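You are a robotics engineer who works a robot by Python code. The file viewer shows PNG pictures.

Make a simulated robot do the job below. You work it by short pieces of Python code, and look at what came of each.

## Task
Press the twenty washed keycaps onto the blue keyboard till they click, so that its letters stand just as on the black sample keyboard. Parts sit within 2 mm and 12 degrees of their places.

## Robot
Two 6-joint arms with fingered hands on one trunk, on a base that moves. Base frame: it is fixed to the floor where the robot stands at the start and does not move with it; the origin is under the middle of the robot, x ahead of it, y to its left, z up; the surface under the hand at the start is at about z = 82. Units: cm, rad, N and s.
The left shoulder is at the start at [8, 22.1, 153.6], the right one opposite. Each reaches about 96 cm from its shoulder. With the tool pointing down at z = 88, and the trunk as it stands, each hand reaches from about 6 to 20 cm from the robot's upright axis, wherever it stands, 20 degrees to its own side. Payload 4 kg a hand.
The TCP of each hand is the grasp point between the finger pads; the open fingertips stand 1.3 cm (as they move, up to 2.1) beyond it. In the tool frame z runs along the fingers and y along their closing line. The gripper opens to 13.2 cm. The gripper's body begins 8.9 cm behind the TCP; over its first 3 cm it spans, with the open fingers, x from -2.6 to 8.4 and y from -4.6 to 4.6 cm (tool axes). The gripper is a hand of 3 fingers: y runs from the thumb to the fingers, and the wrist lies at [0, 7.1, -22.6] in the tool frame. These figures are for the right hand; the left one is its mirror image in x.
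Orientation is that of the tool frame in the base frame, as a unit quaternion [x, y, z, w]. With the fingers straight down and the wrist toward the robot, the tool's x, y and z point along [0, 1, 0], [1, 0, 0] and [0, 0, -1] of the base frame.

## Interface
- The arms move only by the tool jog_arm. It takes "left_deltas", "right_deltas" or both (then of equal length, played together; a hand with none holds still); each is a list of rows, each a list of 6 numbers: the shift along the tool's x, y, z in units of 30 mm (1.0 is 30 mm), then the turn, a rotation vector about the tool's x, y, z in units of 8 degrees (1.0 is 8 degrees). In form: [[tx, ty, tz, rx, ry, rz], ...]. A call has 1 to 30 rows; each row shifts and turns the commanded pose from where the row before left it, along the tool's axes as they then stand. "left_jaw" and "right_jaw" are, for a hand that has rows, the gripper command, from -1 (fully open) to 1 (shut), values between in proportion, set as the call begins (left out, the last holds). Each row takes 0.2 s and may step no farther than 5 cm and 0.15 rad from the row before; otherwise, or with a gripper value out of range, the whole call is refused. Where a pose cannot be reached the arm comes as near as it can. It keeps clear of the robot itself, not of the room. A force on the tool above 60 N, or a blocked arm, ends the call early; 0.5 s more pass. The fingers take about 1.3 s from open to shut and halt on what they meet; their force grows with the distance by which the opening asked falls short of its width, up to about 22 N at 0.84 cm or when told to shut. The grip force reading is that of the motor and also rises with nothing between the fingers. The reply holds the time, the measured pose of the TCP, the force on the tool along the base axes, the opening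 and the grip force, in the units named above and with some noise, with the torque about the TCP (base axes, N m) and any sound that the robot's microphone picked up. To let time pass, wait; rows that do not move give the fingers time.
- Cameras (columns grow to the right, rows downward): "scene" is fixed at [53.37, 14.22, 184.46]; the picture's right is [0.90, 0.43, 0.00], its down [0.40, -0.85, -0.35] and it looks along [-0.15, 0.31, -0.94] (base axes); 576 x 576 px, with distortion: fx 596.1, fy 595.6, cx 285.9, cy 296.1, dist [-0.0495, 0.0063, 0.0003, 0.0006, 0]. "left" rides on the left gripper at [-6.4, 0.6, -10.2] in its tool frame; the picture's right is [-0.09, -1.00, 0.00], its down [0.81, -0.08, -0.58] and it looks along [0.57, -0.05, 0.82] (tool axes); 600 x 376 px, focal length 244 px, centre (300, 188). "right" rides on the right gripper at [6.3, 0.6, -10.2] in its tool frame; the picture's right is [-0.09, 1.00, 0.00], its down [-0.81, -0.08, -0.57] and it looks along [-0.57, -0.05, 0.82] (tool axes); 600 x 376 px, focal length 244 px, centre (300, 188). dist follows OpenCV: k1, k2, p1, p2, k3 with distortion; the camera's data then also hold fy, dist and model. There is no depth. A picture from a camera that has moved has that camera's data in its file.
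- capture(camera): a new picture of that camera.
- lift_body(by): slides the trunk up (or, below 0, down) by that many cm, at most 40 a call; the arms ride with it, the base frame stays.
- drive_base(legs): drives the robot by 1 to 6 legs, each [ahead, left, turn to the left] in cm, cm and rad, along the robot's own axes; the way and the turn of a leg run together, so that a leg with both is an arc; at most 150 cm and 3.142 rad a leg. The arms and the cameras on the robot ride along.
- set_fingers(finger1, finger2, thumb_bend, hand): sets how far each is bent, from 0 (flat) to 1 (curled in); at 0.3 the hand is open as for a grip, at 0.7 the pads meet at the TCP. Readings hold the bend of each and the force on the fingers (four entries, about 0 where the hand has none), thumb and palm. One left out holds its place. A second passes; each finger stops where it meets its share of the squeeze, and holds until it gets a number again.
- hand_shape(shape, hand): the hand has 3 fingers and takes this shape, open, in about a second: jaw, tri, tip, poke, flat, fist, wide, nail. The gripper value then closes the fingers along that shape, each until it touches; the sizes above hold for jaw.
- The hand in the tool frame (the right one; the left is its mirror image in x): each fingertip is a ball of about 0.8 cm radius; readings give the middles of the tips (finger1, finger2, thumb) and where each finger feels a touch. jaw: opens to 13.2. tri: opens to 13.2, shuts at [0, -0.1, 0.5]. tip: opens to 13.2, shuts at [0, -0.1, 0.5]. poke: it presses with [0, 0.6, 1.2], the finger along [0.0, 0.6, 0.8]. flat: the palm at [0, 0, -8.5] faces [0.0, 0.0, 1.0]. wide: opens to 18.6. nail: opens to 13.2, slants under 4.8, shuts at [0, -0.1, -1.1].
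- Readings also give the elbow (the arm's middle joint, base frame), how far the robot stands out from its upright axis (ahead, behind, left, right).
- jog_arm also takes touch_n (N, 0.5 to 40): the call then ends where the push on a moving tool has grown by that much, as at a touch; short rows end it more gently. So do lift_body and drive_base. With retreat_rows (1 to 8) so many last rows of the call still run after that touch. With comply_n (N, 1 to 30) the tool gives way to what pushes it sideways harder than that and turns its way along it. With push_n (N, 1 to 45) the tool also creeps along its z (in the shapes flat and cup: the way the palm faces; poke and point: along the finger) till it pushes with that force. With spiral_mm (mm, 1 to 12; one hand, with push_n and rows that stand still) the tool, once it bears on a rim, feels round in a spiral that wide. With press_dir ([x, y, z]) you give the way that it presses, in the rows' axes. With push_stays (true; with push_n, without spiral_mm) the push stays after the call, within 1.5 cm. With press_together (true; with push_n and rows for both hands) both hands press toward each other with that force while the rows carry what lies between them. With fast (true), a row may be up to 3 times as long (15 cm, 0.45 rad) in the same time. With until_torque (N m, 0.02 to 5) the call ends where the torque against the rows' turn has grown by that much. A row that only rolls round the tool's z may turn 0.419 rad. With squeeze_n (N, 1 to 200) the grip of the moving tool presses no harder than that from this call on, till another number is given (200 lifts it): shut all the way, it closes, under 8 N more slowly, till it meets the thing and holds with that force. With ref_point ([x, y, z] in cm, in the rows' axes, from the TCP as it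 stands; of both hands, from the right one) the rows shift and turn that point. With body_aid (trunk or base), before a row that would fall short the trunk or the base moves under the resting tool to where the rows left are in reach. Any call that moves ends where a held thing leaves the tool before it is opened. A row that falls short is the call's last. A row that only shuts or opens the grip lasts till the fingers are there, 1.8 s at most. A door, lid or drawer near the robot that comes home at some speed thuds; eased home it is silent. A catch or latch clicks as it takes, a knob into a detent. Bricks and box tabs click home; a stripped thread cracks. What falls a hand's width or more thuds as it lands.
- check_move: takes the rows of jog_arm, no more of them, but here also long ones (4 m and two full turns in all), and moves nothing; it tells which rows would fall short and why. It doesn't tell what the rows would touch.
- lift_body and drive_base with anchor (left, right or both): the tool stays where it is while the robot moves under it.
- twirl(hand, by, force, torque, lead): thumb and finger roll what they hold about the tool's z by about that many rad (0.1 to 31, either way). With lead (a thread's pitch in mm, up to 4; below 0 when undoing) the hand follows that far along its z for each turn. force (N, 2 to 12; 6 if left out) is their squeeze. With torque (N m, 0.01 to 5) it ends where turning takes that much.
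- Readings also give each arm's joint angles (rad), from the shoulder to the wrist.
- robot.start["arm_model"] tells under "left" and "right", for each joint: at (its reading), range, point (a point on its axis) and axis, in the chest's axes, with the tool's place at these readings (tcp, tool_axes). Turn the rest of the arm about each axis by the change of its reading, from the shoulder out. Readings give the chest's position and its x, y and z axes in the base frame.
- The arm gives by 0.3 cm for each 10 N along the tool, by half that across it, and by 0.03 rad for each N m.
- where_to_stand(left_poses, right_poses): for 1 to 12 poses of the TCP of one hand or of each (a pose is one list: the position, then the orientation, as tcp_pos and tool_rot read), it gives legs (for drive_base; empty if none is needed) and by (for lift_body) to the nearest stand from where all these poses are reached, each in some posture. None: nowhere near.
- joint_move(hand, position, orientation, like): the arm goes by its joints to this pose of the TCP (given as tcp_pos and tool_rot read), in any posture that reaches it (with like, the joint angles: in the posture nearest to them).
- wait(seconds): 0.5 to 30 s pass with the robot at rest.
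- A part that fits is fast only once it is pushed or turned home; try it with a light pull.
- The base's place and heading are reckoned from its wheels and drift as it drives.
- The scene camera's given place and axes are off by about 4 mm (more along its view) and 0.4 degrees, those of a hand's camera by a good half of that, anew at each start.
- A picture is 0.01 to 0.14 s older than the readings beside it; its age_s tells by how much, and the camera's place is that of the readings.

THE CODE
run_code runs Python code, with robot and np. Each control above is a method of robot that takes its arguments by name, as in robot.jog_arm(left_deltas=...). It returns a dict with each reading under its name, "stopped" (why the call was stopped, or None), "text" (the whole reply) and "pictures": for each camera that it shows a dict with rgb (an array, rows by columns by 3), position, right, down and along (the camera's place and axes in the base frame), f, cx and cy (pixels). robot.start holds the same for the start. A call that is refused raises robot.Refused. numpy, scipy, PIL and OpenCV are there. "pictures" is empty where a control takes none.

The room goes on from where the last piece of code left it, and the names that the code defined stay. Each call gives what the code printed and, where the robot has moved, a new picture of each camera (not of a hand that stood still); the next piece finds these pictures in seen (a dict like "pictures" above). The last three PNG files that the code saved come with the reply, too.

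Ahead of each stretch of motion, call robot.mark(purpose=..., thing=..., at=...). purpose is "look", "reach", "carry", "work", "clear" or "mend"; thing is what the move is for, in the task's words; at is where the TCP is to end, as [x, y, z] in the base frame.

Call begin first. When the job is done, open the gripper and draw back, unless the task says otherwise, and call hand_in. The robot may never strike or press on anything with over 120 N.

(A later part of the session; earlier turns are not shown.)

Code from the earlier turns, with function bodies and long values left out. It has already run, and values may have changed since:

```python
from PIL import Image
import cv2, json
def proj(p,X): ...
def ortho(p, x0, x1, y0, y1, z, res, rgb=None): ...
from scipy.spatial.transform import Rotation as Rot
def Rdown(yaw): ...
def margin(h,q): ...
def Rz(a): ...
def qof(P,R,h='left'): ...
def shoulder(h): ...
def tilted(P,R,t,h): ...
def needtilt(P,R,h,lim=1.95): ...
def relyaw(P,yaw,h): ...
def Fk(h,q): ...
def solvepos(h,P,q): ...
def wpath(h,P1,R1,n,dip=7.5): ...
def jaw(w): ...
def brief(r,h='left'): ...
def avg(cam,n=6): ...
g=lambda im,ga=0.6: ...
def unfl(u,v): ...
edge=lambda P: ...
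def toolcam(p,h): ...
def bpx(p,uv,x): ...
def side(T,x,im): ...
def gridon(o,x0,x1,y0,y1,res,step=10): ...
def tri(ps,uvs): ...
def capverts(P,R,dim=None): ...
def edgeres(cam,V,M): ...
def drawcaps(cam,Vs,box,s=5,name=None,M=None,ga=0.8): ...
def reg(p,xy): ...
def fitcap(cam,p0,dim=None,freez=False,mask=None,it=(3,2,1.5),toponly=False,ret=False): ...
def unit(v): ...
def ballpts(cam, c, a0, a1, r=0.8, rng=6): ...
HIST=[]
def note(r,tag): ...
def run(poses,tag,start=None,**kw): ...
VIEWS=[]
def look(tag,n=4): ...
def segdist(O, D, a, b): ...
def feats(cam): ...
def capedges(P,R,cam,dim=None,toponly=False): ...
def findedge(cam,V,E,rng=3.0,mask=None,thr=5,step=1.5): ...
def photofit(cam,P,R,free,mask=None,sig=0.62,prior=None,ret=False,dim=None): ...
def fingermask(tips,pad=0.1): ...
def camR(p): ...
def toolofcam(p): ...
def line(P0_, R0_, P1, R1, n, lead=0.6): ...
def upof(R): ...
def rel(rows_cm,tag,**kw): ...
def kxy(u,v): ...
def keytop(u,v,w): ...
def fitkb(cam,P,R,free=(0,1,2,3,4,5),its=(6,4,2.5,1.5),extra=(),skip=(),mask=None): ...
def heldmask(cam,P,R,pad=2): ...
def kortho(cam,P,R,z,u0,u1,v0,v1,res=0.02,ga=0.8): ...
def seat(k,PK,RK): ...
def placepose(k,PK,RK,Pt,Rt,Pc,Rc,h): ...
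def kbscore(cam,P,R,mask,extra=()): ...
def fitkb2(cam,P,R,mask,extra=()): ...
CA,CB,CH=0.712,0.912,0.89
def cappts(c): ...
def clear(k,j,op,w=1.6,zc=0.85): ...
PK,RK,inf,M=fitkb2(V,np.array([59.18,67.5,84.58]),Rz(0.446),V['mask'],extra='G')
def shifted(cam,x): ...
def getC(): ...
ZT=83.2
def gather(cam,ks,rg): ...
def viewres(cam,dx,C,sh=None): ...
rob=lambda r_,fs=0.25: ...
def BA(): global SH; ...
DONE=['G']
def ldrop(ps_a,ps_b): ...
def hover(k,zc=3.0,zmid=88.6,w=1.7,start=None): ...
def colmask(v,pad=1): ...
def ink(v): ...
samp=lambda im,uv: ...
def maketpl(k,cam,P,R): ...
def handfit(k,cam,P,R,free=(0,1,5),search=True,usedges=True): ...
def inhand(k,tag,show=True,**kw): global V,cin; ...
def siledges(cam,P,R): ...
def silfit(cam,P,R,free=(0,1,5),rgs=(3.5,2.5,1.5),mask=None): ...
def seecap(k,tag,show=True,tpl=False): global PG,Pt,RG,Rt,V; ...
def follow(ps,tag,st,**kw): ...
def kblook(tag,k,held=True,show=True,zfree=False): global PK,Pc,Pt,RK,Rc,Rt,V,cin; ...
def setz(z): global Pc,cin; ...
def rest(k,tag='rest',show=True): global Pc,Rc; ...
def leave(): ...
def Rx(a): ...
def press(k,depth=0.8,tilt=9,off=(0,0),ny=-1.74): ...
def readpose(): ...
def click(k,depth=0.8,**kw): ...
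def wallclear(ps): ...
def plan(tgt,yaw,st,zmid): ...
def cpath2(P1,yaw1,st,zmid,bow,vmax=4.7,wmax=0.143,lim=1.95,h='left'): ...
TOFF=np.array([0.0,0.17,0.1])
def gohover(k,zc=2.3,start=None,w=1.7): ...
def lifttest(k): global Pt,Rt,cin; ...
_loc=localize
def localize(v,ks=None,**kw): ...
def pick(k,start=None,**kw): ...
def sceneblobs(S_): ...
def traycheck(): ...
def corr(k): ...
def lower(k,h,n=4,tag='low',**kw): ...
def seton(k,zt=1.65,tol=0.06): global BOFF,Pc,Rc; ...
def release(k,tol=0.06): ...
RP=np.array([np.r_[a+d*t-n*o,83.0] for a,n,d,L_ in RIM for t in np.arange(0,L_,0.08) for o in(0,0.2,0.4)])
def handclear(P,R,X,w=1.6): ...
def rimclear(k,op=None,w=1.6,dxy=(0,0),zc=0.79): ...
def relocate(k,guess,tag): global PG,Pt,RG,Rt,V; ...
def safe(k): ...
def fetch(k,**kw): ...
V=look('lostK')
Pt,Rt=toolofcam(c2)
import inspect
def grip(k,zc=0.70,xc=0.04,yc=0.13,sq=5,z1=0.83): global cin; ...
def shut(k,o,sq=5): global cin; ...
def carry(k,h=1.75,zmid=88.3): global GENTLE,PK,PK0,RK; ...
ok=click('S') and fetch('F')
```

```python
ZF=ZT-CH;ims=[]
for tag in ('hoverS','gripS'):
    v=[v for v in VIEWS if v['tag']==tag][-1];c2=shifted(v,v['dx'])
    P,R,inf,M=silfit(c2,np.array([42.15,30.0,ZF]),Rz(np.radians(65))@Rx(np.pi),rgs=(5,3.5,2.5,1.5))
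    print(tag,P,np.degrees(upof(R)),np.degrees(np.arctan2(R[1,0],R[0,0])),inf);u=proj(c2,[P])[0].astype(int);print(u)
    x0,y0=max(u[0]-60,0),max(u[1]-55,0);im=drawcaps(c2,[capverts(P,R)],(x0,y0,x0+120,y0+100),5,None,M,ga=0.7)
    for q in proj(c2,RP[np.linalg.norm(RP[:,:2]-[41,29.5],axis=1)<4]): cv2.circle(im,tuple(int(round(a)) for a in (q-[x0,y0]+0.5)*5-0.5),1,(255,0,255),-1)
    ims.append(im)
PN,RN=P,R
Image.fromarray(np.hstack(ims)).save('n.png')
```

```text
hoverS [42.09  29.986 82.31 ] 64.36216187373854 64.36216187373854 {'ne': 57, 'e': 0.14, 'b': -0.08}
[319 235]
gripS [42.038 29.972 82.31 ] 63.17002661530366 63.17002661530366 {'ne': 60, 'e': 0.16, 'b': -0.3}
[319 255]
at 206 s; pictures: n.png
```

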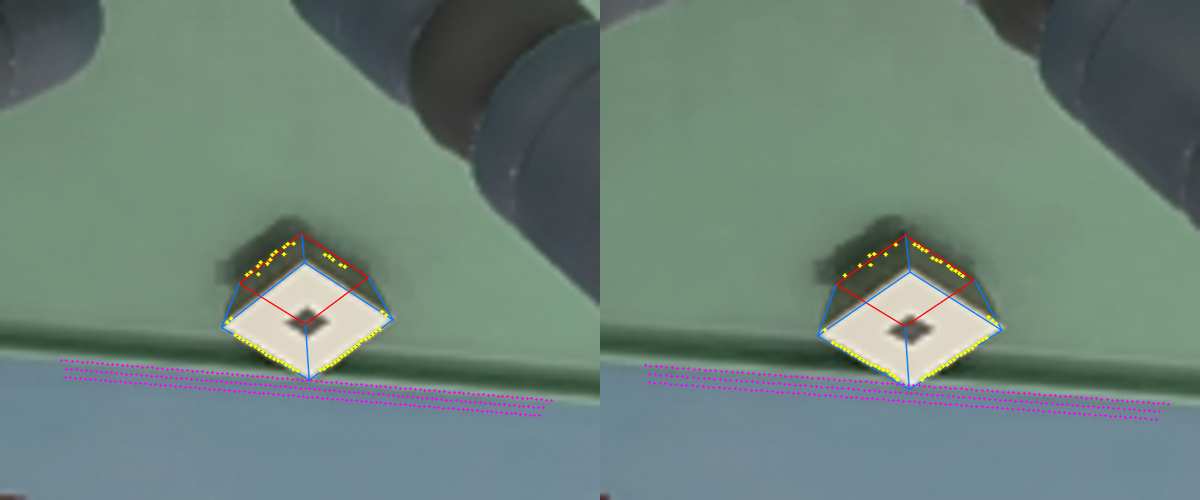

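```python
PN=np.array([42.06,29.98,ZF]);aN=np.radians(64);uN=np.array([np.cos(aN),np.sin(aN),0]);RN=Rz(aN)@Rx(np.pi)
for yaw in (244,64,-26):
    R=Rdown(np.radians(yaw));P=PN-1.75*uN+[0,0,1.0]-R@[-1.2,2.4,0.9]
    print(yaw,P,[round(margin('left',qof(P+d,R)),2) for d in (np.zeros(3),uN*4+[0,0,1.2],np.array([0,0,3]))],qof(P,R))
# fingertip places against opening, from earlier readings
T=np.array([[h['r']['left_opening']]+list(np.array(h['r']['left_fingertips']).ravel()) for h in HIST if 'left_fingertips' in h['r'] and max(h['r']['left_finger forces'])<0.4])
for lo,hi in ((-1,0.3),(1.3,1.8),(1.8,2.6),(2.6,5),(5,14)):
    m=(T[:,0]>lo)&(T[:,0]<=hi)
    if m.any():print(m.sum(),T[m].mean(0))
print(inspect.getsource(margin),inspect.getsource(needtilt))
```

```text
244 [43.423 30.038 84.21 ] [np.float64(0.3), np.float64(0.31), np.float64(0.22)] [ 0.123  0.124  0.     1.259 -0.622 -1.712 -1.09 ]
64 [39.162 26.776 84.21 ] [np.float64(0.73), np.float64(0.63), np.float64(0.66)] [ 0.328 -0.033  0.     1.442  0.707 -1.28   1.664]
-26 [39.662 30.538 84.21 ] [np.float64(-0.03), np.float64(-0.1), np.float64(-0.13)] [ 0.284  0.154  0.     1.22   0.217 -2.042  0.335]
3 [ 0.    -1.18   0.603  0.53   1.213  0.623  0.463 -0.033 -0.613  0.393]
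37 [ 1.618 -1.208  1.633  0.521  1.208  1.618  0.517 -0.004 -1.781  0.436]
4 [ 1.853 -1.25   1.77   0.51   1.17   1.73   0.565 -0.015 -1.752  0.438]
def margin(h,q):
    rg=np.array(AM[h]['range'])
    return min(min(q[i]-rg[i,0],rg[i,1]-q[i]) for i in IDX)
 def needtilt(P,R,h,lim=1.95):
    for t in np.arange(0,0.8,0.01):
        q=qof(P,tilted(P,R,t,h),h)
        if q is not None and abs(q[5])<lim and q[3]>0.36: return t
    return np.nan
at 206 s; pictures: none, as the robot has not moved
```

```python
F1=np.array([-1.2,2.42,0.72])
def seeN(tag,fit=True,free=(0,1,5),box=(200,70,400,230)):
    global V,Pt,Rt,PN,RN,cN
    V=look(tag);V['mask']=fingermask(V['tips'],0.15)
    cN,n,e=localize(V);Pt,Rt=toolofcam(cN);V['tool']=(Pt,Rt);M=None;inf=None
    if fit: PN,RN,inf,M=silfit(cN,PN,RN,free=free,rgs=(5,3.5,2.5,1.5))
    print(tag,'dx',V['dx'],n,e,'N',PN,'%.1f'%np.degrees(upof(RN)),RN[:,2],'in tool',Rt.T@(PN-Pt),inf,'tips',V['tips'].ravel())
    im=drawcaps(cN,[capverts(PN,RN)],box,5,None,M,ga=0.6)
    for t,rr in zip(V['tips'],(0.8,0.8,0.85)):
        c=Pt+Rt@(t+[0,0,0.2]);d=unit(c-cN['position']);a=unit(np.cross(d,[0,0,1.]));b=np.cross(d,a)
        for q in proj(cN,[c+rr*(a*np.cos(x)+b*np.sin(x)) for x in np.linspace(0,6.28,50)]): cv2.circle(im,tuple(int(round(x)) for x in (q-box[:2]+0.5)*5-0.5),1,(255,0,255),-1)
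    Image.fromarray(im).save('n.png')
ok=click('F')
if ok:
    R=Rdown(aN+np.pi);tgt=PN-1.75*uN+[0,0,2.45]-R@F1+TOFF
    st=readpose();ps=plan(tgt,aN+np.pi,st,88.6)
    robot.mark(purpose='mend',thing='keycap N (lies upside down)',at=[float(x) for x in tgt-[0,0,1.1]])
    follow(ps,'hoverN',st,left_jaw=jaw(3.2));seeN('hoverN')
```

```text
t 209.1 stop None pos [59.05, 68.12, 86.88] yaw -58.7 F [0.1, 0.0, -0.9] open 1.59 grip 0.1 ff [0.0, 0.1, 0.0, 0.0, 0.1, 0.0]
   heard snap
rows 13 bow 0 tilt 0.00 step 4.27 0.110 margin 0.18 wall 3.9
t 212.3 stop None pos [43.48, 30.28, 85.64] yaw -115.9 F [0.6, 0.1, 0.4] open 3.05 grip 0.1 ff [0.0, 0.1, 0.1, 0.1, 0.1, 0.0]
hoverN dx [-0.077  0.004 -0.091 -0.004 -0.006  0.004] 273 0.2 N [42.157 29.894 82.31 ] 63.9 [ 0. -0. -1.] in tool [-1.129  0.729  3.183] {'ne': 107, 'e': 0.11, 'b': -0.19} tips [-1.22  2.38  0.47  1.28  2.3   0.54  0.06 -2.49  0.39]
at 212 s; pictures: scene, left, n.png
```

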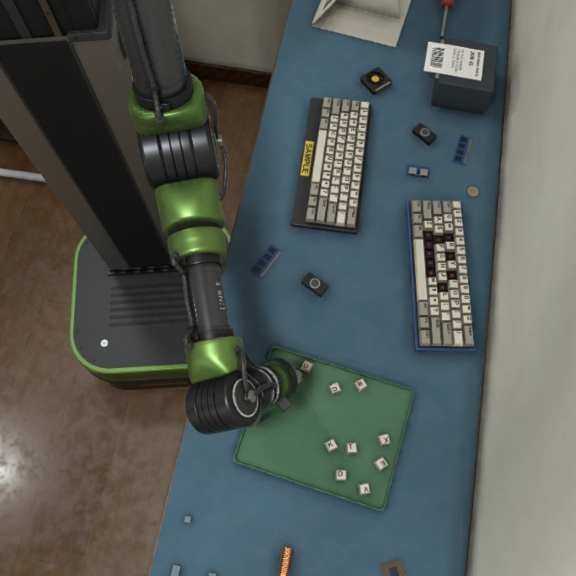

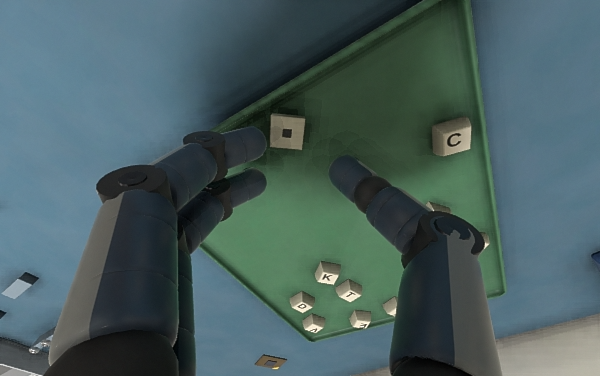

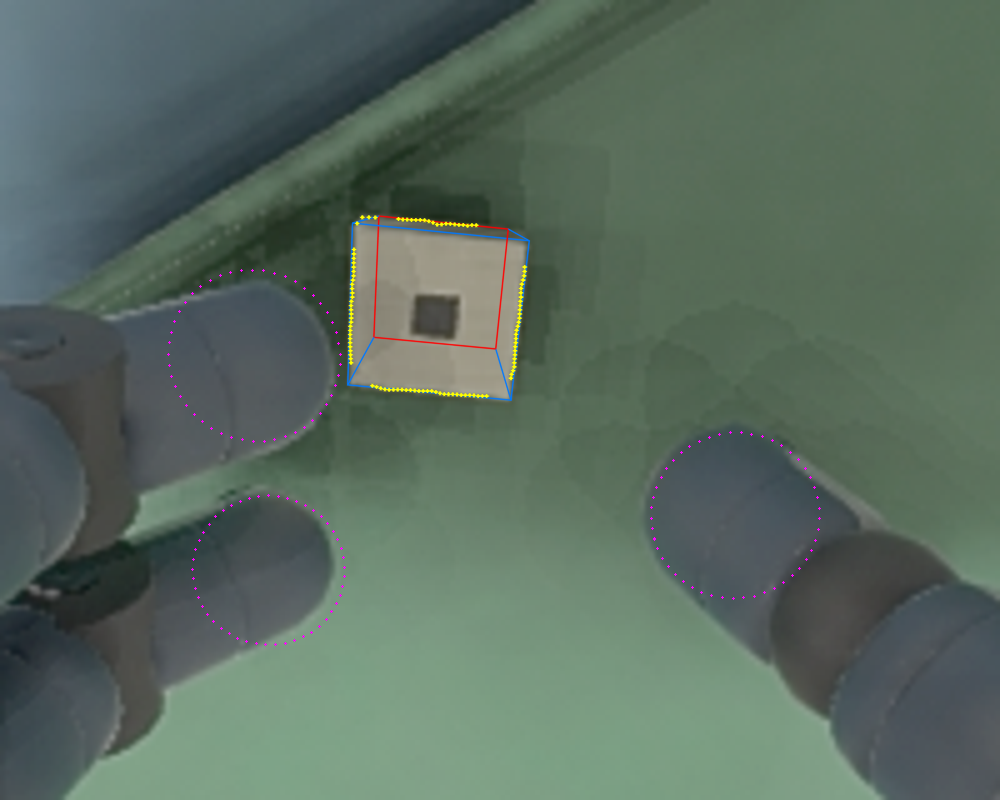

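```python
F1=np.array([-1.13,2.45,0.72])
o=ortho(cN,38.5,45,26,33,82.93,0.0075,g(cN['rgb'],0.6))
T=lambda p:(int(round((33-p[1])/0.0075)),int(round((45-p[0])/0.0075)))
for p in RP[np.linalg.norm(RP[:,:2]-[41,29.5],axis=1)<4]: cv2.circle(o,T(p),1,(255,0,255),-1)
B=Pt+Rt@F1;cv2.circle(o,T(B),int(0.8/0.0075),(255,0,0),1);cv2.circle(o,T(B),3,(255,0,0),-1)
Image.fromarray(o).save('o.png');print(B,np.linalg.norm(RP[:,:2]-B[:2],axis=1).min())
```

```text
[41.403 28.365 84.784] 0.6810257141694783
at 212 s; pictures: o.png
```

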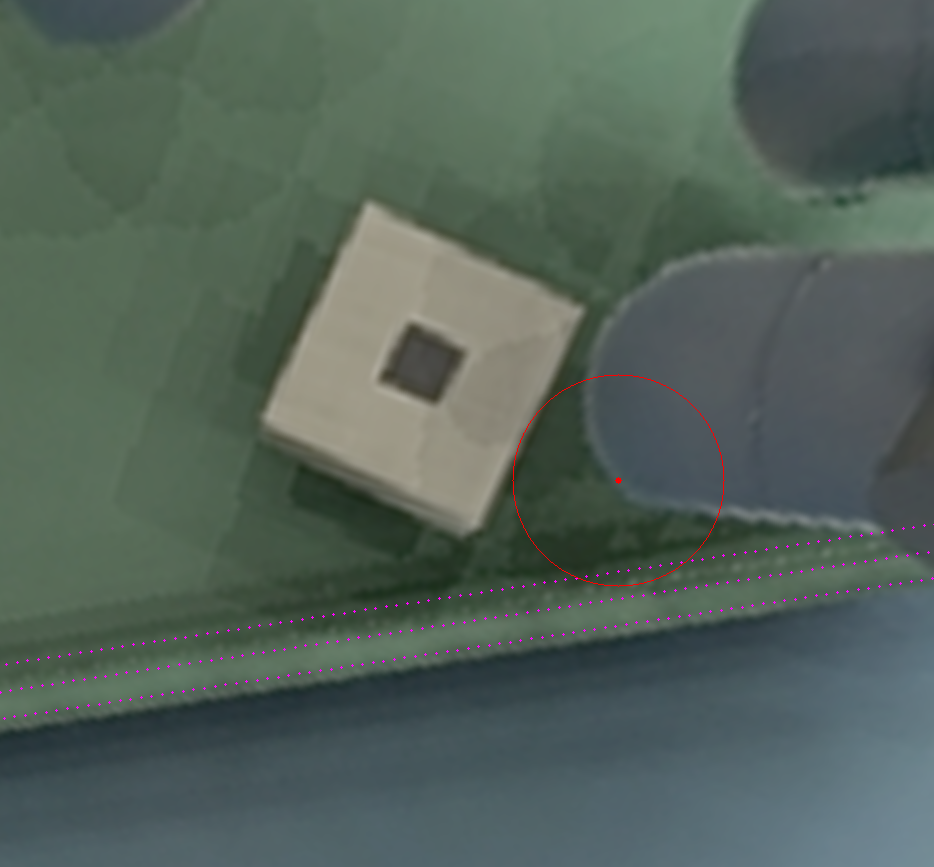

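```python
robot.mark(purpose='mend',thing='keycap N (roll it over)',at=[float(x) for x in Pt+Rt@[0,-2,0.3]])
r=rel([[0.03,0.04,0.5],[0.01,0.02,0.55],[0,0,0.28],[0,0,0.1]],'downN',touch_n=3)
seeN('downN');n=Rt.T@(PN-Pt);print('ball height',n[2]-F1[2],'gap',F1[1]-n[1]-0.912-0.8,'side',n[0]-F1[0])
```

```text
t 213.6 stop None pos [43.58, 30.27, 84.17] yaw -115.9 F [0.6, 0.7, 0.5] open 3.05 grip 0.1 ff [0.0, 0.1, 0.1, 0.0, 0.0, 0.0]
    tips [[-1.22, 2.38, 0.47], [1.28, 2.3, 0.54], [0.06, -2.49, 0.39]] touch None 
downN dx [-0.074 -0.042 -0.05  -0.002 -0.     0.   ] 270 0.19 N [42.077 29.973 82.31 ] 63.9 [ 0. -0. -1.] in tool [-1.076  0.674  1.927] {'ne': 119, 'e': 0.18, 'b': -0.02} tips [-1.22  2.38  0.47  1.28  2.3   0.54  0.06 -2.49  0.39]
ball height 1.2072883427582197 gap 0.06366187449853322 side 0.05371171429841226
at 214 s; pictures: scene, left, n.png
```

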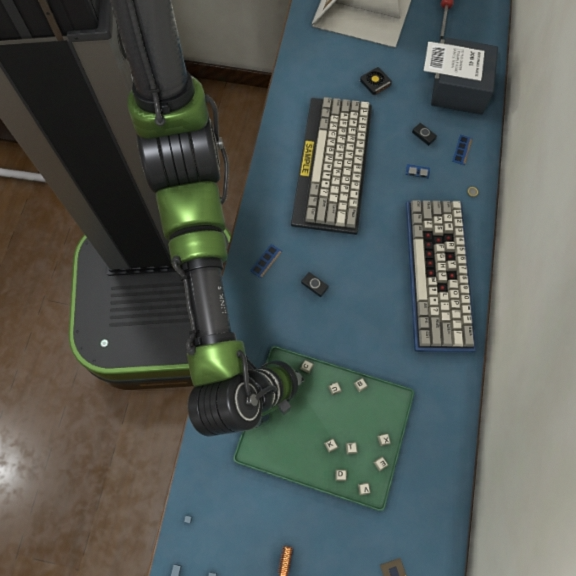

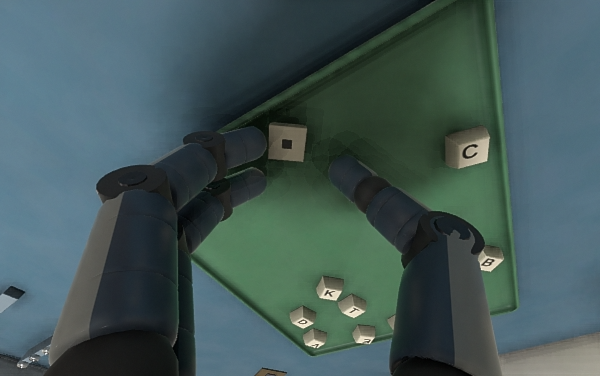

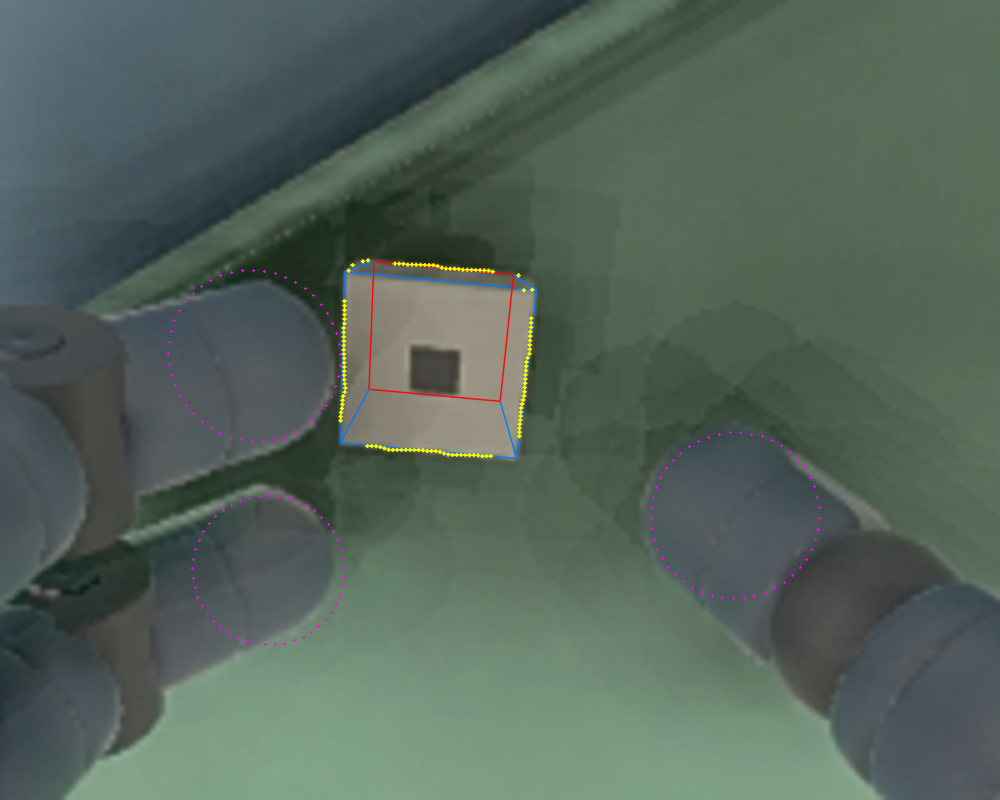

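```python
rows=[[0.04,0,0.16],[0,-0.03,0.06],[0,-0.1,0],[0,-0.12,0],[0,-0.2,-0.12],[0,-0.22,-0.18],[0,-0.24,-0.2],[0,-0.25,-0.19],[0,-0.27,-0.16],[0,-0.28,-0.13],[0,-0.3,-0.1],[0,-0.25,-0.06]]
r=rel(rows,'rollN',touch_n=6);seeN('rollN',fit=False)
```

```text
t 216.6 stop None pos [44.37, 32.31, 85.13] yaw -115.9 F [0.0, 0.7, 0.5] open 3.06 grip 0.1 ff [0.0, 0.0, 0.0, 0.0, 0.0, 0.0]
    tips [[-1.22, 2.38, 0.47], [1.28, 2.3, 0.54], [0.06, -2.49, 0.39]] touch None 
rollN dx [-0.054 -0.089 -0.059 -0.    -0.    -0.001] 252 0.21 N [42.077 29.973 82.31 ] 63.9 [ 0. -0. -1.] in tool [-1.101  3.073  2.793] None tips [-1.22  2.38  0.47  1.28  2.3   0.54  0.06 -2.49  0.39]
at 217 s; pictures: scene, left, n.png
```

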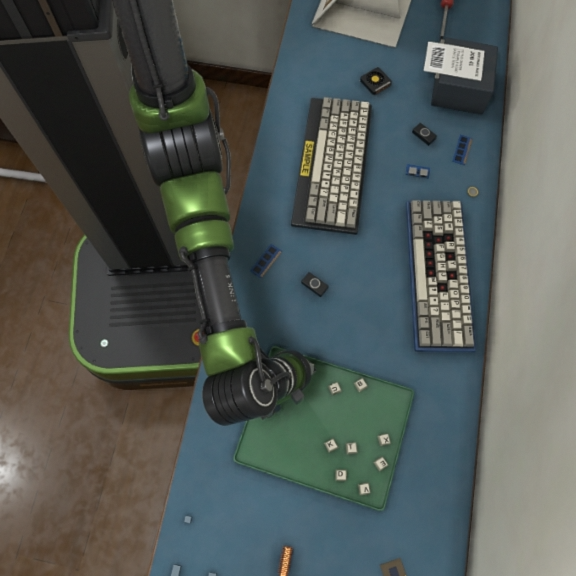

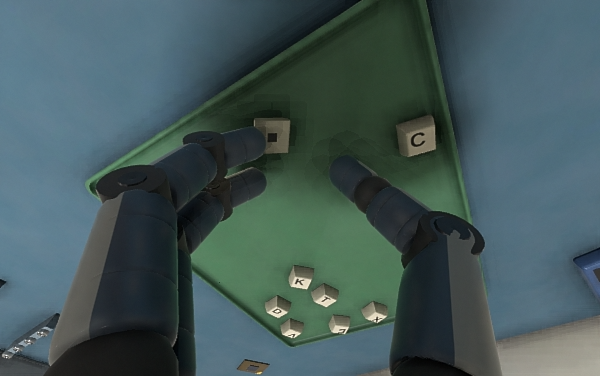

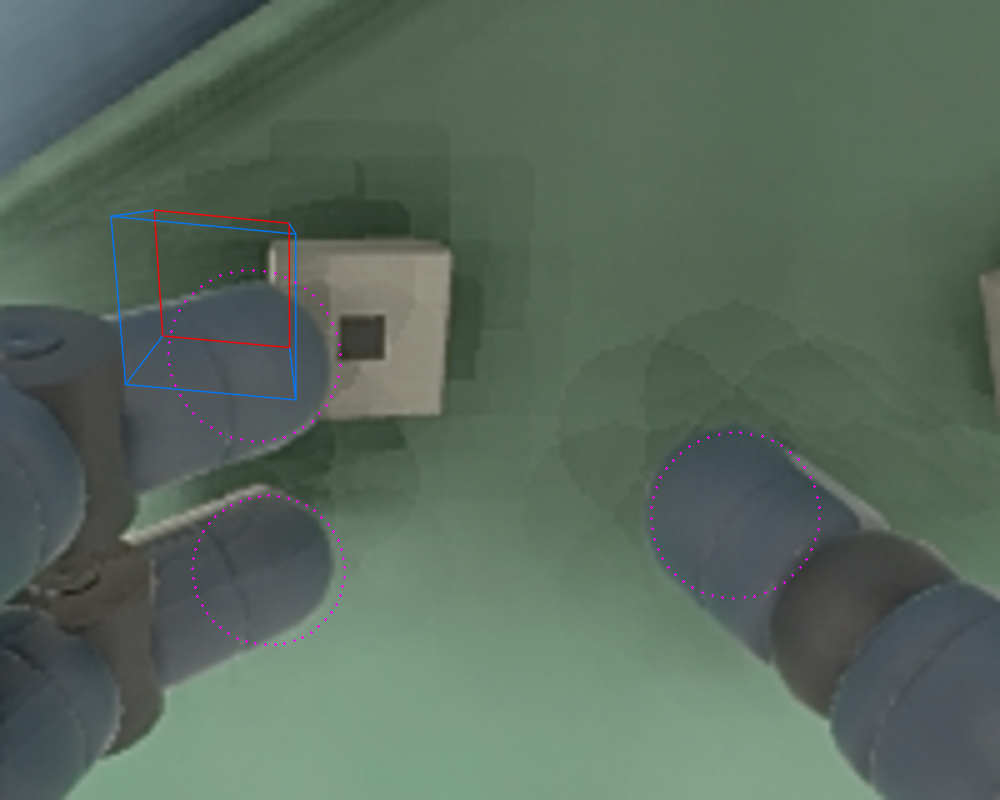

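```python
PN,RN,inf,M=silfit(cN,PN+uN*1.55,Rz(0.06)@RN,rgs=(6,4,2.5,1.5));print(PN,np.degrees(upof(RN)),inf,Rt.T@(PN-Pt))
def sim(x,z,th,mu,hs,rr=0.0,T=0.35,dt=4e-5,zeta=0.8,ball=None,zc=0.48):
    # 2D; th>0 = forward (+x) tipping from upside down; step edge at x=0 (centre of rounding at -rr), height hs
    x,z,th,mu,hs=[np.array(a,float)*np.ones(np.broadcast(x,z,th,mu,hs).shape) for a in (x,z,th,mu,hs)]
    Vb=np.array([[-.712,-zc],[.712,-zc],[.912,.89-zc],[-.912,.89-zc]]);I=0.288;vx=0*x;vz=0*x;w=0*x;k=2.5e5;c=2*zeta*np.sqrt(k*0.35)
    E=np.roll(Vb,-1,0)-Vb;EL=np.linalg.norm(E,axis=1)
    for it in range(int(T/dt)):
        C,S_=np.cos(th),np.sin(th);fx=0*x;fz=0*x-981;tq=0*x
        def con(rx,rz,nx,nz,pen,ux=0,uz=0):
            nonlocal fx,fz,tq
            px=vx+w*rz-ux;pz=vz-w*rx-uz;vn=px*nx+pz*nz;N=np.where(pen>0,np.maximum(k*pen-c*vn,0),0)
            vt=px*nz-pz*nx;Ft=-np.clip(vt*3000,-mu*N,mu*N);ax=N*nx+Ft*nz;az=N*nz-Ft*nx;fx=fx+ax;fz=fz+az;tq=tq+rz*ax-rx*az
        for a,b in Vb:
            rx=a*C+b*S_;rz=-a*S_+b*C;con(rx,rz,0,1,-(z+rz))
        def circ(cx,cz,r_,ux=0,uz=0):
            dx=cx-x;dz=cz-z;a=dx*C-dz*S_;b=dx*S_+dz*C;best=0*x+9;qa=0*x;qb=0*x
            for p,e,l in zip(Vb,E,EL):
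                t=np.clip(((a-p[0])*e[0]+(b-p[1])*e[1])/l**2,0,1);ca=p[0]+t*e[0];cb=p[1]+t*e[1];d=np.hypot(ca-a,cb-b);m=d<best;best=np.where(m,d,best);qa=np.where(m,ca,qa);qb=np.where(m,cb,qb)
            na=(qa-a)/best;nb=(qb-b)/best;con(qa*C+qb*S_,-qa*S_+qb*C,na*C+nb*S_,-na*S_+nb*C,r_-best,ux,uz)
        if rr: circ(-rr,hs-rr,rr)
        if ball: circ(*ball(it*dt))
        vx=vx+fx*dt;vz=vz+fz*dt;w=w+tq/I*dt;x=x+vx*dt;z=z+vz*dt;th=th+w*dt
    return x,z,np.degrees(th)
import time;t0=time.time()
ds=np.array([-0.05,0.05,0.15,0.25,0.35,0.45,0.55]);h0=np.array([0.05,0.2,0.5,1.0]);mus=np.array([0.3,0.5,0.9]);HS=np.array([0.62,0.89])
Hs,Mu,H0,D=np.meshgrid(HS,mus,h0,ds,indexing='ij')
x,z,th=sim(D,Hs+H0+0.48,0*D,Mu,Hs,rr=0.1,T=0.4);print(time.time()-t0)
for i in range(2):
    for j in range(3): print('step',HS[i],'mu',mus[j]);print(np.round(th[i,j]).astype(int))
```

```text
[42.862 31.332 82.31 ] 65.59455934525609 {'ne': 76, 'e': 0.26, 'b': 0.04} [-0.99   1.507  2.781]
7.9509642124176025
step 0.62 mu 0.3
[[77 77 77 77 33 31 27]
 [77 77 77 77 34 31 28]
 [77 77 77 35 34 32 28]
 [77 77 77 77 77 77 30]]
step 0.62 mu 0.5
[[77 77 77 77 33 30 28]
 [77 77 77 77 32 30 28]
 [77 77 77 34 31 29 27]
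 [77 77 77 77 77 77 28]]
step 0.62 mu 0.9
[[77 77 77 77 33 30 27]
 [77 77 77 77 32 29 27]
 [77 77 77 34 31 28 26]
 [77 77 77 77 77 77 77]]
step 0.89 mu 0.3
[[77 77 77 77 77 77 77]
 [77 77 77 77 77 77 77]
 [77 77 77 77 77 77 77]
 [77 77 77 77 77 77 77]]
step 0.89 mu 0.5
[[ 77  77  77  77  77  77  41]
 [ 77  77  77  77  77  77  77]
 [ 77  77  77  77  77  77  77]
 [ 77 180  59 180 180 180  77]]
step 0.89 mu 0.9
[[ 79  77  77  77  77  77  40]
 [ 79  77  77  77  77  77  39]
 [ 79  77  77  77  77  77  77]
 [ 79 180  60 180 180 180  77]]
at 217 s; pictures: none, as the robot has not moved
```

```python
src=inspect.getsource(sim).replace("if ball: circ(*ball(it*dt))","if ball:\n            for b_ in ball(it*dt): circ(*b_)")
exec(src)
mus=np.array([0.3,0.45,0.7]);pit=np.radians([0,20]);x0s=np.array([0.74,0.8,0.86,0.92]);sl=np.array([-0.6,-0.3,0,0.3,0.6,0.9])
Pi,Mu,X0,Sl=np.meshgrid(pit,mus,x0s,sl,indexing='ij');v=2.5
def ball(t):
    d=min(t*v,0.85);u=v*(t*v<0.85);nx=X0+Sl*d;nz=0.95-d+0*nx;a=np.radians(11.6)+Pi
    return [(nx,nz,0.05,Sl*u,-u),(nx+0.94*np.sin(a),nz+0.94*np.cos(a),0.8,Sl*u,-u)]
t0=time.time();x,z,th=sim(0*X0,0.48,0,Mu,0,T=0.55,ball=ball);print(time.time()-t0)
for i in range(2):
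    for j in range(3): print('pitch',np.degrees(pit[i]),'mu',mus[j]);print(np.c_[np.round(th[i,j]).astype(int),np.round(x[i,j]).astype(int)])
```

```text
19.60701823234558
pitch 0.0 mu 0.3
[[539 540 283 180   0  77  -7  -6  -3  -2  -2   0]
 [540 360 180 180   0  77  -7  -5  -3  -2  -2   0]
 [540 360 180 180   0  77  -7  -4  -2  -2  -2   0]
 [540 360 540   0   0   0  -6  -7  -6  -1   0   0]]
pitch 0.0 mu 0.45
[[278 290 180  40  73  77  -4  -3  -2  -1   0   0]
 [283 180 180   0  77  77  -4  -3  -1  -2   0   0]
 [283 180 180   0   0  77  -4  -2  -1  -2  -1   0]
 [293 180 180   0  77   0  -3  -2  -1  -1   0   0]]
pitch 0.0 mu 0.7
[[76 78 77 77 77 74 -1 -1 -1  0  0  0]
 [67 78 77 77 77 73 -1 -1  0  0  0  1]
 [79 77 77 77 76 74 -1 -1  0  0  0  1]
 [77 77 77 66 67  0 -1 -1  0  0  0  0]]
pitch 20.0 mu 0.3
[[ 77   0   0  77  77  77  -1  -4  -3   0   0   1]
 [  0   0 180  77  77  77  -4  -3  -1   0   0   1]
 [  0   0 180  77  77  77  -4  -3  -1   0   1   1]
 [  0   0  77   0   0   0  -4  -3   0   0   0   0]]
pitch 20.0 mu 0.45
[[77  0  0 77 77 77 -1 -2 -2  0  0  1]
 [ 0  0 77 77 77 77 -2 -1  0  0  0  1]
 [ 0  0 77 77 77 77 -2 -1  0  0  1  1]
 [ 0 77 77  0  0  0 -2  0  0  0  0  0]]
pitch 20.0 mu 0.7
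[[77  0  0 77 77 77 -1 -1 -1  0  0  1]
 [ 0  0 77 77 77 77 -1 -1  0  0  0  1]
 [ 0  0 29 77 77 77 -1 -1 -1  0  1  1]
 [ 0 77 78  0  0  0 -1  0  0  0  0  0]]
at 217 s; pictures: none, as the robot has not moved
```

```python
def sim2(x,z,th,muf,ball,T,dt=5e-5,zeta=0.8,zc=0.48,k=2e5):
    x,z,th,muf=[np.array(a,float)*np.ones(np.broadcast(x,z,th,muf).shape) for a in (x,z,th,muf)]
    Vb=np.array([[-.712,-zc],[.712,-zc],[.912,.89-zc],[-.912,.89-zc]]);I=0.288;vx=0*x;vz=0*x;w=0*x;c=2*zeta*np.sqrt(k*0.35)
    E=np.roll(Vb,-1,0)-Vb;EL=np.linalg.norm(E,axis=1)
    for it in range(int(T/dt)):
        C,S_=np.cos(th),np.sin(th);fx=0*x;fz=0*x-981;tq=0*x
        def con(rx,rz,nx,nz,pen,mu,ux=0,uz=0):
            nonlocal fx,fz,tq
            px=vx+w*rz-ux;pz=vz-w*rx-uz;vn=px*nx+pz*nz;N=np.where(pen>0,np.maximum(k*pen-c*vn,0),0)
            vt=px*nz-pz*nx;Ft=-np.clip(vt*3000,-mu*N,mu*N);ax=N*nx+Ft*nz;az=N*nz-Ft*nx;fx=fx+ax;fz=fz+az;tq=tq+rz*ax-rx*az
        for a,b in Vb:
            rx=a*C+b*S_;rz=-a*S_+b*C;con(rx,rz,0,1,-(z+rz),muf)
        for cx,cz,r_,ux,uz,mu in ball(it*dt):
            dx=cx-x;dz=cz-z;a=dx*C-dz*S_;b=dx*S_+dz*C;best=0*x+99;qa=0*x;qb=0*x
            for p,e,l in zip(Vb,E,EL):
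                t=np.clip(((a-p[0])*e[0]+(b-p[1])*e[1])/l**2,0,1);ca=p[0]+t*e[0];cb=p[1]+t*e[1];d=np.hypot(ca-a,cb-b);m=d<best;best=np.where(m,d,best);qa=np.where(m,ca,qa);qb=np.where(m,cb,qb)
            na=(qa-a)/best;nb=(qb-b)/best;con(qa*C+qb*S_,-qa*S_+qb*C,na*C+nb*S_,-na*S_+nb*C,r_-best,mu,ux,uz)
        vx=vx+fx*dt;vz=vz+fz*dt;w=w+tq/I*dt;x=x+vx*dt;z=z+vz*dt;th=th+w*dt
    return x,z,np.degrees(th)
MUS=np.array([[0.3,0.3],[0.3,1.0],[0.45,0.45],[0.45,1.0],[0.6,0.6],[0.6,1.0]])
# (1) my stroke as driven
J,H=np.meshgrid(np.arange(len(MUS)),[0.95,1.05,1.15],indexing='ij');v=2.5
PX=np.cumsum([0,0.25,0.2,0.22,0.24,0.25,0.27,0.28,0.3]);PZ=np.cumsum([0,0,0.12,0.18,0.2,0.19,0.16,0.13,0.1])
def ball(t):
    d=t*v;u=v*(d<PX[-1]);bx=-1.75+min(d,PX[-1]);bz=H+np.interp(d,PX,PZ);uz=u*(np.interp(d+0.01,PX,PZ)-np.interp(d,PX,PZ))/0.01
    return [(bx,bz,0.8,u,uz,MUS[J,1]),(bx+0.19,bz-0.92,0.05,u,uz,MUS[J,1])]
x,z,th=sim2(0*H,0.48,0,MUS[J,0],ball,1.05);print('stroke');print(np.c_[MUS,np.round(th),np.round(x,2)])
# (2) second roll, from the side
J,H,Sl=np.meshgrid(np.arange(len(MUS)),[1.05,1.25,1.45,1.65],[0,0.3,0.6],indexing='ij')
def ball(t):
    d=min(t*v,2.2);u=v*(t*v<2.2);up=np.clip(d-0.2,0,1.4);uz=u*Sl*(0.2<d<1.6)
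    return [(-1.2+d+0*H,H+Sl*up,0.8,u,uz,MUS[J,1]),(-1.2+d+0.37+0*H,H+Sl*up-0.92,0.05,u,uz,MUS[J,1])]
x,z,th=sim2(0.31+0*H,0.80,np.radians(77.3),MUS[J,0],ball,1.15);print('second')
for j in range(len(MUS)):print(MUS[j],np.round(th[j]).astype(int).tolist())
```

```text
stroke
[[ 0.3   0.3  -0.   -0.   -0.    0.91  0.72  0.55]
 [ 0.3   1.   -0.   -0.   -0.    0.92  0.72  0.57]
 [ 0.45  0.45 -0.   -0.    0.    0.91  0.72  0.59]
 [ 0.45  1.   77.   13.   18.    1.61  1.29  1.25]
 [ 0.6   0.6  77.   15.   20.    1.53  1.28  1.23]
 [ 0.6   1.   77.   77.   56.    1.53  1.49  1.19]]
second
[0.3 0.3] [[77, 77, 77], [77, 77, 77], [77, 77, 77], [77, 77, 77]]
[0.3 1. ] [[77, 145, 180], [77, 180, 180], [77, 77, 84], [77, 77, 180]]
[0.45 0.45] [[77, 180, 180], [180, 180, 180], [77, 180, 180], [77, 180, 180]]
[0.45 1.  ] [[77, 180, 180], [79, 180, 180], [77, 180, 180], [77, 180, 180]]
[0.6 0.6] [[180, 180, 180], [180, 180, 180], [180, 180, 180], [180, 180, 180]]
[0.6 1. ] [[85, 180, 180], [180, 180, 180], [180, 180, 180], [180, 180, 180]]
at 217 s; pictures: none, as the robot has not moved
```

```python
MF=np.array([0.3,0.35,0.4,0.45,0.5,0.6,0.7]);MP=np.array([0.4,0.55,0.7,1.0,1.3])
H,Mp,Mf=np.meshgrid([0.97,1.07],MP,MF,indexing='ij');v=2.5
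PX=np.cumsum([0,0.25,0.2,0.22,0.24,0.25,0.27,0.28,0.3,0.25])*1.06;PZ=np.cumsum([0,0,0.12,0.18,0.2,0.19,0.16,0.13,0.1,0.06])*0.96
def ball(t):
    d=t*v;u=v*(d<PX[-1]);bx=-1.77+min(d,PX[-1]);bz=H+np.interp(d,PX,PZ);uz=u*(np.interp(d+0.01,PX,PZ)-np.interp(d,PX,PZ))/0.01
    return [(bx,bz,0.8,u,uz,Mp),(bx+0.19,bz-0.92,0.05,u,uz,Mp)]
x,z,th=sim2(0*H,0.48,0,Mf,ball,1.15)
np.set_printoptions(linewidth=200)
for i in range(2):print(np.c_[MP,np.round(th[i]),np.round(x[i],2)])
```

```text
[[ 0.4  -0.   -0.   -0.   -0.   10.   13.   77.    1.03  1.02  1.02  1.02  1.69  1.66  1.67]
 [ 0.55 -0.   -0.   -0.    9.   12.   76.   77.    1.03  1.03  1.02  1.7   1.67  1.65  1.65]
 [ 0.7  -0.   -0.   -0.   11.   12.   76.   77.    1.03  1.03  1.69  1.68  1.67  1.65  1.65]
 [ 1.   -0.   -0.   10.   72.   75.   76.   77.    1.03  1.69  1.69  1.65  1.65  1.65  1.65]
 [ 1.3  -0.   10.   71.   74.   75.   76.   77.    1.7   1.7   1.65  1.65  1.65  1.65  1.65]]
[[ 0.4  -0.   -0.   -0.   -0.   15.   18.   20.    0.81  0.8   0.8   0.8   1.64  1.62  1.6 ]
 [ 0.55 -0.   -0.   -0.   15.   16.   18.   77.    0.81  0.81  0.8   1.64  1.63  1.62  1.56]
 [ 0.7  -0.   -0.   13.   15.   16.   77.   77.    0.81  0.81  1.66  1.64  1.63  1.58  1.56]
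 [ 1.   -0.   -0.   15.   15.   77.   77.   77.    0.81  1.61  1.64  1.64  1.64  1.57  1.56]
 [ 1.3  -0.   14.   15.   77.   77.   77.   77.    1.65  1.65  1.64  1.68  1.61  1.57  1.56]]
at 217 s; pictures: none, as the robot has not moved
```

```python
PR=np.array([[0.5,0.4],[0.5,0.55],[0.45,0.55],[0.45,0.7],[0.4,0.7],[0.4,1.0],[0.35,1.0],[0.35,1.3],[0.6,0.4]])
GE=np.array([[0.97,0.19,0.92],[0.87,0.5,0.8],[0.82,0.66,0.67]])
Gi,Sl,J=np.meshgrid(np.arange(3),[0.15,0.3,0.45,0.6,0.9],np.arange(len(PR)),indexing='ij');v=4.0
H=GE[Gi,0]
def ball(t):
    d=min(t*v,4.6);u=v*(t*v<4.6);up=np.clip((d-0.2)*Sl,0,1.0);uz=u*Sl*(up>0)*(up<1.0);bx=-1.77+d+0*H
    return [(bx,H+up,0.8,u,uz,PR[J,1]),(bx+GE[Gi,1],H+up-GE[Gi,2],0.05,u,uz,PR[J,1])]
x,z,th=sim2(0*H,0.48,0,PR[J,0],ball,1.3,dt=6e-5)
for i in range(3):print(GE[i]);print(np.round(th[i]).astype(int))
Gi,X0,Sl,J=np.meshgrid(np.arange(2),[0.76,0.82,0.88],[0.3,0.55,0.8],np.arange(len(PR)),indexing='ij');G2=np.array([[0.38,0.92],[0.66,0.74]]);v=2.5
def ball(t):
    d=min(t*v,0.88);u=v*(t*v<0.88);nx=X0+Sl*d;nz=0.95-d+0*nx
    return [(nx,nz,0.05,Sl*u,-u,PR[J,1]),(nx+G2[Gi,0],nz+G2[Gi,1],0.8,Sl*u,-u,PR[J,1])]
x,z,th=sim2(0*X0,0.48,0,PR[J,0],ball,0.55)
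for i in range(2):print('press',G2[i]);print(np.c_[np.round(th[i]).reshape(9,-1),np.round(x[i]).reshape(9,-1)].astype(int))
```

```text
[0.97 0.19 0.92]
[[0 0 0 0 0 0 0 0 0]
 [0 6 0 0 0 0 0 0 9]
 [0 6 0 0 0 0 0 0 9]
 [0 0 0 0 0 0 0 0 8]
 [0 0 0 0 0 0 0 0 6]]
[0.87 0.5  0.8 ]
[[ 0 27  0  0  0 23  0 21 39]
 [ 0  9  0  7  0 44  0 43 78]
 [ 0  9  0  7  0 43  0 42 82]
 [ 0  9  0  7  0  0  0  0 77]
 [ 0  9  0  7  0  0  0  0 48]]
[0.82 0.66 0.67]
[[ 0 22  0 20  0 18  0 16 25]
 [ 0 47  0 45  0 44  0 42 77]
 [ 0 49  0 46  0 45  0 43 77]
 [ 0 49  0 45  0 45  0 43 77]
 [ 0 16  0 13  0 43  0 40 77]]
press [0.38 0.92]
[[77 77 77 77 77 77 77 77 77  0  0  0  0  0  0  0  0  0]
 [77 77 77 77 77 77  0  0 77  0  0  0  0  0  0 -1 -1  0]
 [77 77 77 77 77 77 77 77 77  0  1  0  0  0  0  0  0  1]
 [77 77 77 77 77 77 77 77 77  0  0  0  0  0  0  0  0  0]
 [77 77 77 77 77 36 61  0 77  0  0  0  0  0 -1  0 -1  0]
 [77 77 77 77 77 77 77 77 77  1  1  1  1  1  1  0  0  1]
 [77 77 77 77 77 77 77 77 77  0  0  0  0  0  0  0  0  0]
 [77 77 77 77 77 36 77 51 77  0  0  0  0  0  0  0  0  0]
 [77 77 77 77 77 77 77 77 77  1  1  1  1  1  1  1  1  1]]
press [0.66 0.74]
[[ 0  0  0  0  0  0  0  0  0  0  0  0  0  0  0  0  0  0]
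 [ 0  0  0 77 77 77 77 77  0  0  0  0  1  0  0  0  0  0]
 [75 75 75 75 75 75  0  0 75  1  1  1  1  1  1  0  0  1]
 [ 0  0  0  0  0 77 77 77  0  0  0  0 -1 -1  0  0  0  0]
 [75 75 75 75 77 75 77 77 75  1  1  1  1  0  1  0  1  1]
 [75 75 75 75 75 75 75 75 75  1  1  1  1  1  1  1  1  1]
 [75 75 77 77 77 77 77 77 75  1  1  0  0  0  0  0  0  1]
 [75 75 75 75 75 75 75 75 75  1  1  1  1  1  1  1  1  1]
 [75 75 75 75 75 75 75 75 75  1  1  1  1  1  1  1  1  1]]
at 217 s; pictures: none, as the robot has not moved
```

```python
PR2=np.array([[0.5,0.3],[0.45,0.55],[0.4,0.8],[0.35,1.2],[0.6,0.4]])
PATHS=[np.array([[0,0],[0.15,0.01],[0.3,0.06],[0.45,0.16],[0.6,0.33],[0.72,0.55],[0.8,0.8]]),np.array([[0,0],[0.15,0.05],[0.3,0.14],[0.45,0.28],[0.6,0.46],[0.72,0.64],[0.82,0.82]])]
for K_,dt in((2e5,5e-5),(1.5e6,2.5e-5)):
  for PA in PATHS:
    X0,Pl,J=np.meshgrid([0.5,0.6,0.7,0.8,0.88],[-0.04,0.03,0.1,0.17],np.arange(len(PR2)),indexing='ij');v=3.0
    PA_=np.vstack([[0,-0.25],PA]);sL=np.r_[0,np.cumsum(np.linalg.norm(np.diff(PA_,axis=0),axis=1))]
    def ball(t):
        d=t*v;f=lambda d:np.array([np.interp(d,sL,PA_[:,0]),np.interp(d,sL,PA_[:,1])]);p=f(d);u=(f(d+0.01)-p)/0.01*v
        nx=X0+p[0];nz=np.maximum(0.94-Pl-p[1],0.05)
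        return [(nx,nz,0.05,u[0],-u[1],PR2[J,1]),(nx+0.38,nz+0.92,0.8,u[0],-u[1],PR2[J,1])]
    x,z,th=sim2(0*X0,0.48,0,PR2[J,0],ball,0.62,dt=dt,k=K_)
    print(K_,PA[2]);print(np.c_[np.round(th).reshape(5,-1),np.round(np.abs(x).max(2))].astype(int))
```

```text
200000.0 [0.3  0.06]
[[22 77 74 73 75  0 77 77 76 77 77 77 77 77 77 77 77 77 77 77  1  1  0  0]
 [64 72 68  0 64 77 77 77 77 77 45 77 78 45 77 77 77 77 39 77  1  1  0  0]
 [ 0  0  0  0  0 63 77 77 77 66 77 77 77 53 77  0 77 77 78 77  0  1  1  1]
 [ 0  0  0  0  0 64 77 77 77 66 68 77 77 77 72 77 77 77 78 77  0  1  1  1]
 [ 0  0  0  0  0  0  0  0  0  0  0  0  0  0  0 77 77 77 77 77  0  0  0  1]]
200000.0 [0.3  0.14]
[[77 10 77 77 77 77 77 77 77 77 77 77 77 77 77 77 77 77 77 77  0  0  0  0]
 [77  2 77 77 77 77 77 77 69 77 77 77 77 77 77 77 77 77 77 77  1  0  0  0]
 [ 0  0  0  0  0 77 77 77 60 77 77 77 77 77 61 77 77 77 77 77  0  1  1  1]
 [ 0  0  0  0  0  0  0  0  0 75 77 77 77 77 77 77 77 77 77 77  0  1  1  1]
 [ 0  0  0  0  0  0  0  0  0  0  0  0  0  0  0 77 77 77 77 77  0  0  0  1]]
1500000.0 [0.3  0.06]
[[64 73  0  0 64  0 18 16 16 48  0  0  0  0 38  0  0  0  0 36  1  1  1  1]
 [64 72 77 77 64 64  0  0 77 67  0  0  0  0  0  0  0  0  0 37  1  1  1  1]
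 [ 0  0  0  0  0 64 77 77 77 67  0  0  0 77  0  0  0  0  0 39  0  1  1  1]
 [ 0  0  0  0  0 66 77 77 77 67  0  0  0  0  0  0  0  0  0 38  0  1  0  1]
 [ 0  0  0  0  0  0  0  0  0  0  0  0  0  0  0 77 77  0  0  0  0  0  0  2]]
1500000.0 [0.3  0.14]
[[30 29 25 24 62  0  0  0  1 68  0  0  0  0 76  0  0  0  0  0  1  1  1  1]
 [ 0  0 77 77 71  1  0  0  1 68  0  0  0  0 77  0  0  0  0 78  1  1  1  1]
 [ 0 71 71  0  0  0  0  0 77  0  0  0  0 64 77  0  0  0  0  0  1  0  1  1]
 [ 0  0  0  0  0  0  0  0  0  0  0  0  0 77  0  0  0  0  0 78  0  0  0  1]
 [ 0  0  0  0  0  0  0  0  0  0  0  0  0  0  0 77 77  0  0  0  0  0  1  2]]
at 217 s; pictures: none, as the robot has not moved
```

```python
n=Rt.T@(PN-Pt);d=n-[-2.21,2.28,1.68+0.89+0.02];print(d)
robot.mark(purpose='mend',thing='keycap N (tip it onto its side)',at=[float(x) for x in Pt+Rt@(d+[0.8,0,0.8])])
r=rel([[d[0]*0.3,d[1]*0.4,0],[d[0]*0.45,d[1]*0.45,0],[d[0]*0.25,d[1]*0.15,d[2]*0.4],[0,0,d[2]*0.6]],'onN',touch_n=3)
seeN('onN',box=(200,50,400,210))
```

```text
[ 1.22  -0.773  0.191]
t 217.8 stop None pos [46.0, 32.56, 84.92] yaw -115.9 F [0.4, 0.1, -0.8] open 3.06 grip 0.0 ff [0.0, 0.0, 0.1, 0.1, 0.0, 0.0]
    tips [[-1.22, 2.38, 0.47], [1.28, 2.3, 0.54], [0.06, -2.49, 0.39]] touch None 
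onN dx [-0.114 -0.    -0.086 -0.001 -0.002  0.001] 277 0.21 N [42.624 31.598 82.31 ] 21.2 [ 0. -0. -1.] in tool [-2.614  2.075  2.611] {'ne': 14, 'e': 0.2, 'b': -0.03} tips [-1.22  2.38  0.47  1.28  2.3   0.54  0.06 -2.49  0.39]
at 218 s; pictures: scene, left, n.png
```

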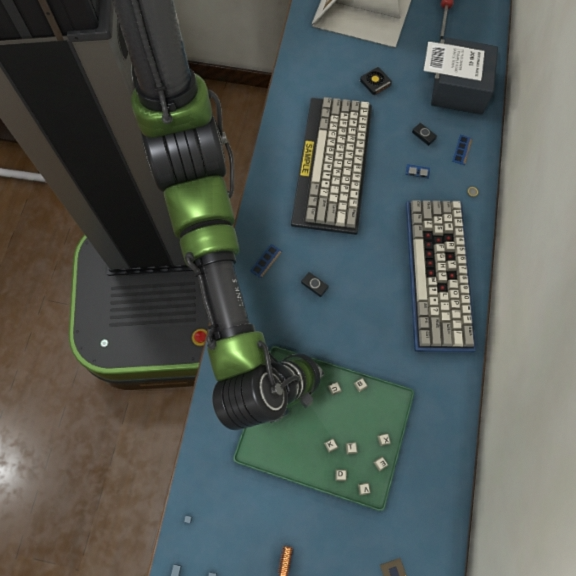

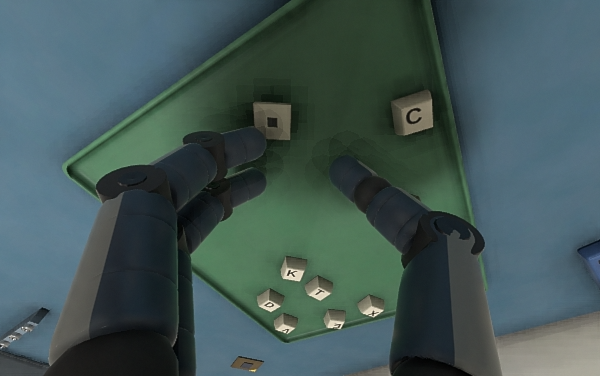

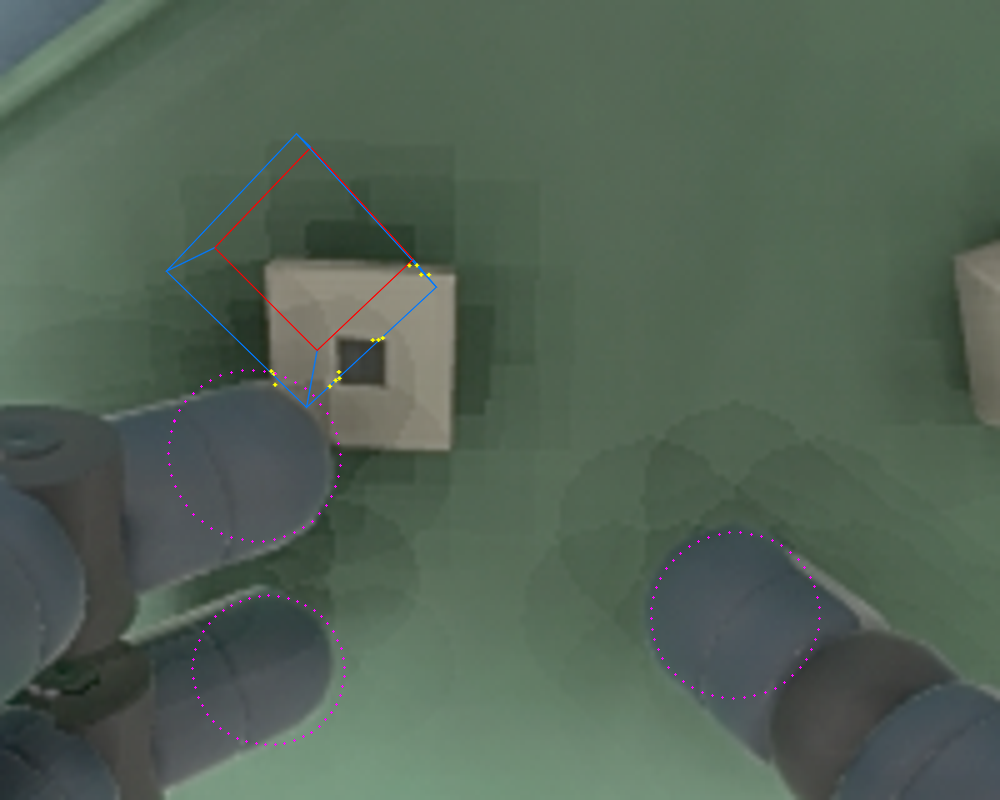

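```python
def fitN(cam,P0,a0,tilts=(0,),axis=None,show='n.png',box=(220,70,330,180)):
    out=[]
    for t in tilts:
        R=Rz(a0)@Rx(np.pi);P=np.array(P0,float)
        if t:
            u=np.array([np.cos(a0),np.sin(a0),0]) if axis is None else axis;pv=P+u*CA;Q=Rot.from_rotvec(np.cross([0,0,1.],u)*np.radians(t)).as_matrix();P=pv+Q@(P-pv);R=Q@R
        P,R,inf,M=silfit(cam,P,R,rgs=(6,4,2.5,1.5));print(t,P,Rt.T@(P-Pt),'%.1f'%np.degrees(np.arctan2(R[1,0],R[0,0])),inf);out.append((P,R,inf,M))
    Image.fromarray(np.hstack([drawcaps(cam,[capverts(P,R)],box,4,None,M,ga=0.6) for P,R,inf,M in out])).save(show)
    return out
P0=Pt+Rt@[-2.15,1.5,2.6];P0[2]=ZF
O=fitN(cN,P0,np.radians(65),(0,8,16,24))
```

```text
0 [43.565 31.804 82.31 ] [-1.857  1.479  2.606] 65.8 {'ne': 101, 'e': 0.08, 'b': -0.09}
8 [43.493 31.718 82.409] [-1.884  1.589  2.508] 64.0 {'ne': 101, 'e': 0.17, 'b': -0.18}
16 [43.416 31.638 82.506] [-1.919  1.695  2.412] 64.5 {'ne': 92, 'e': 0.16, 'b': -0.05}
24 [43.569 32.114 82.6  ] [-1.989  1.2    2.315] 57.7 {'ne': 50, 'e': 0.23, 'b': -0.29}
at 218 s; pictures: n.png
```

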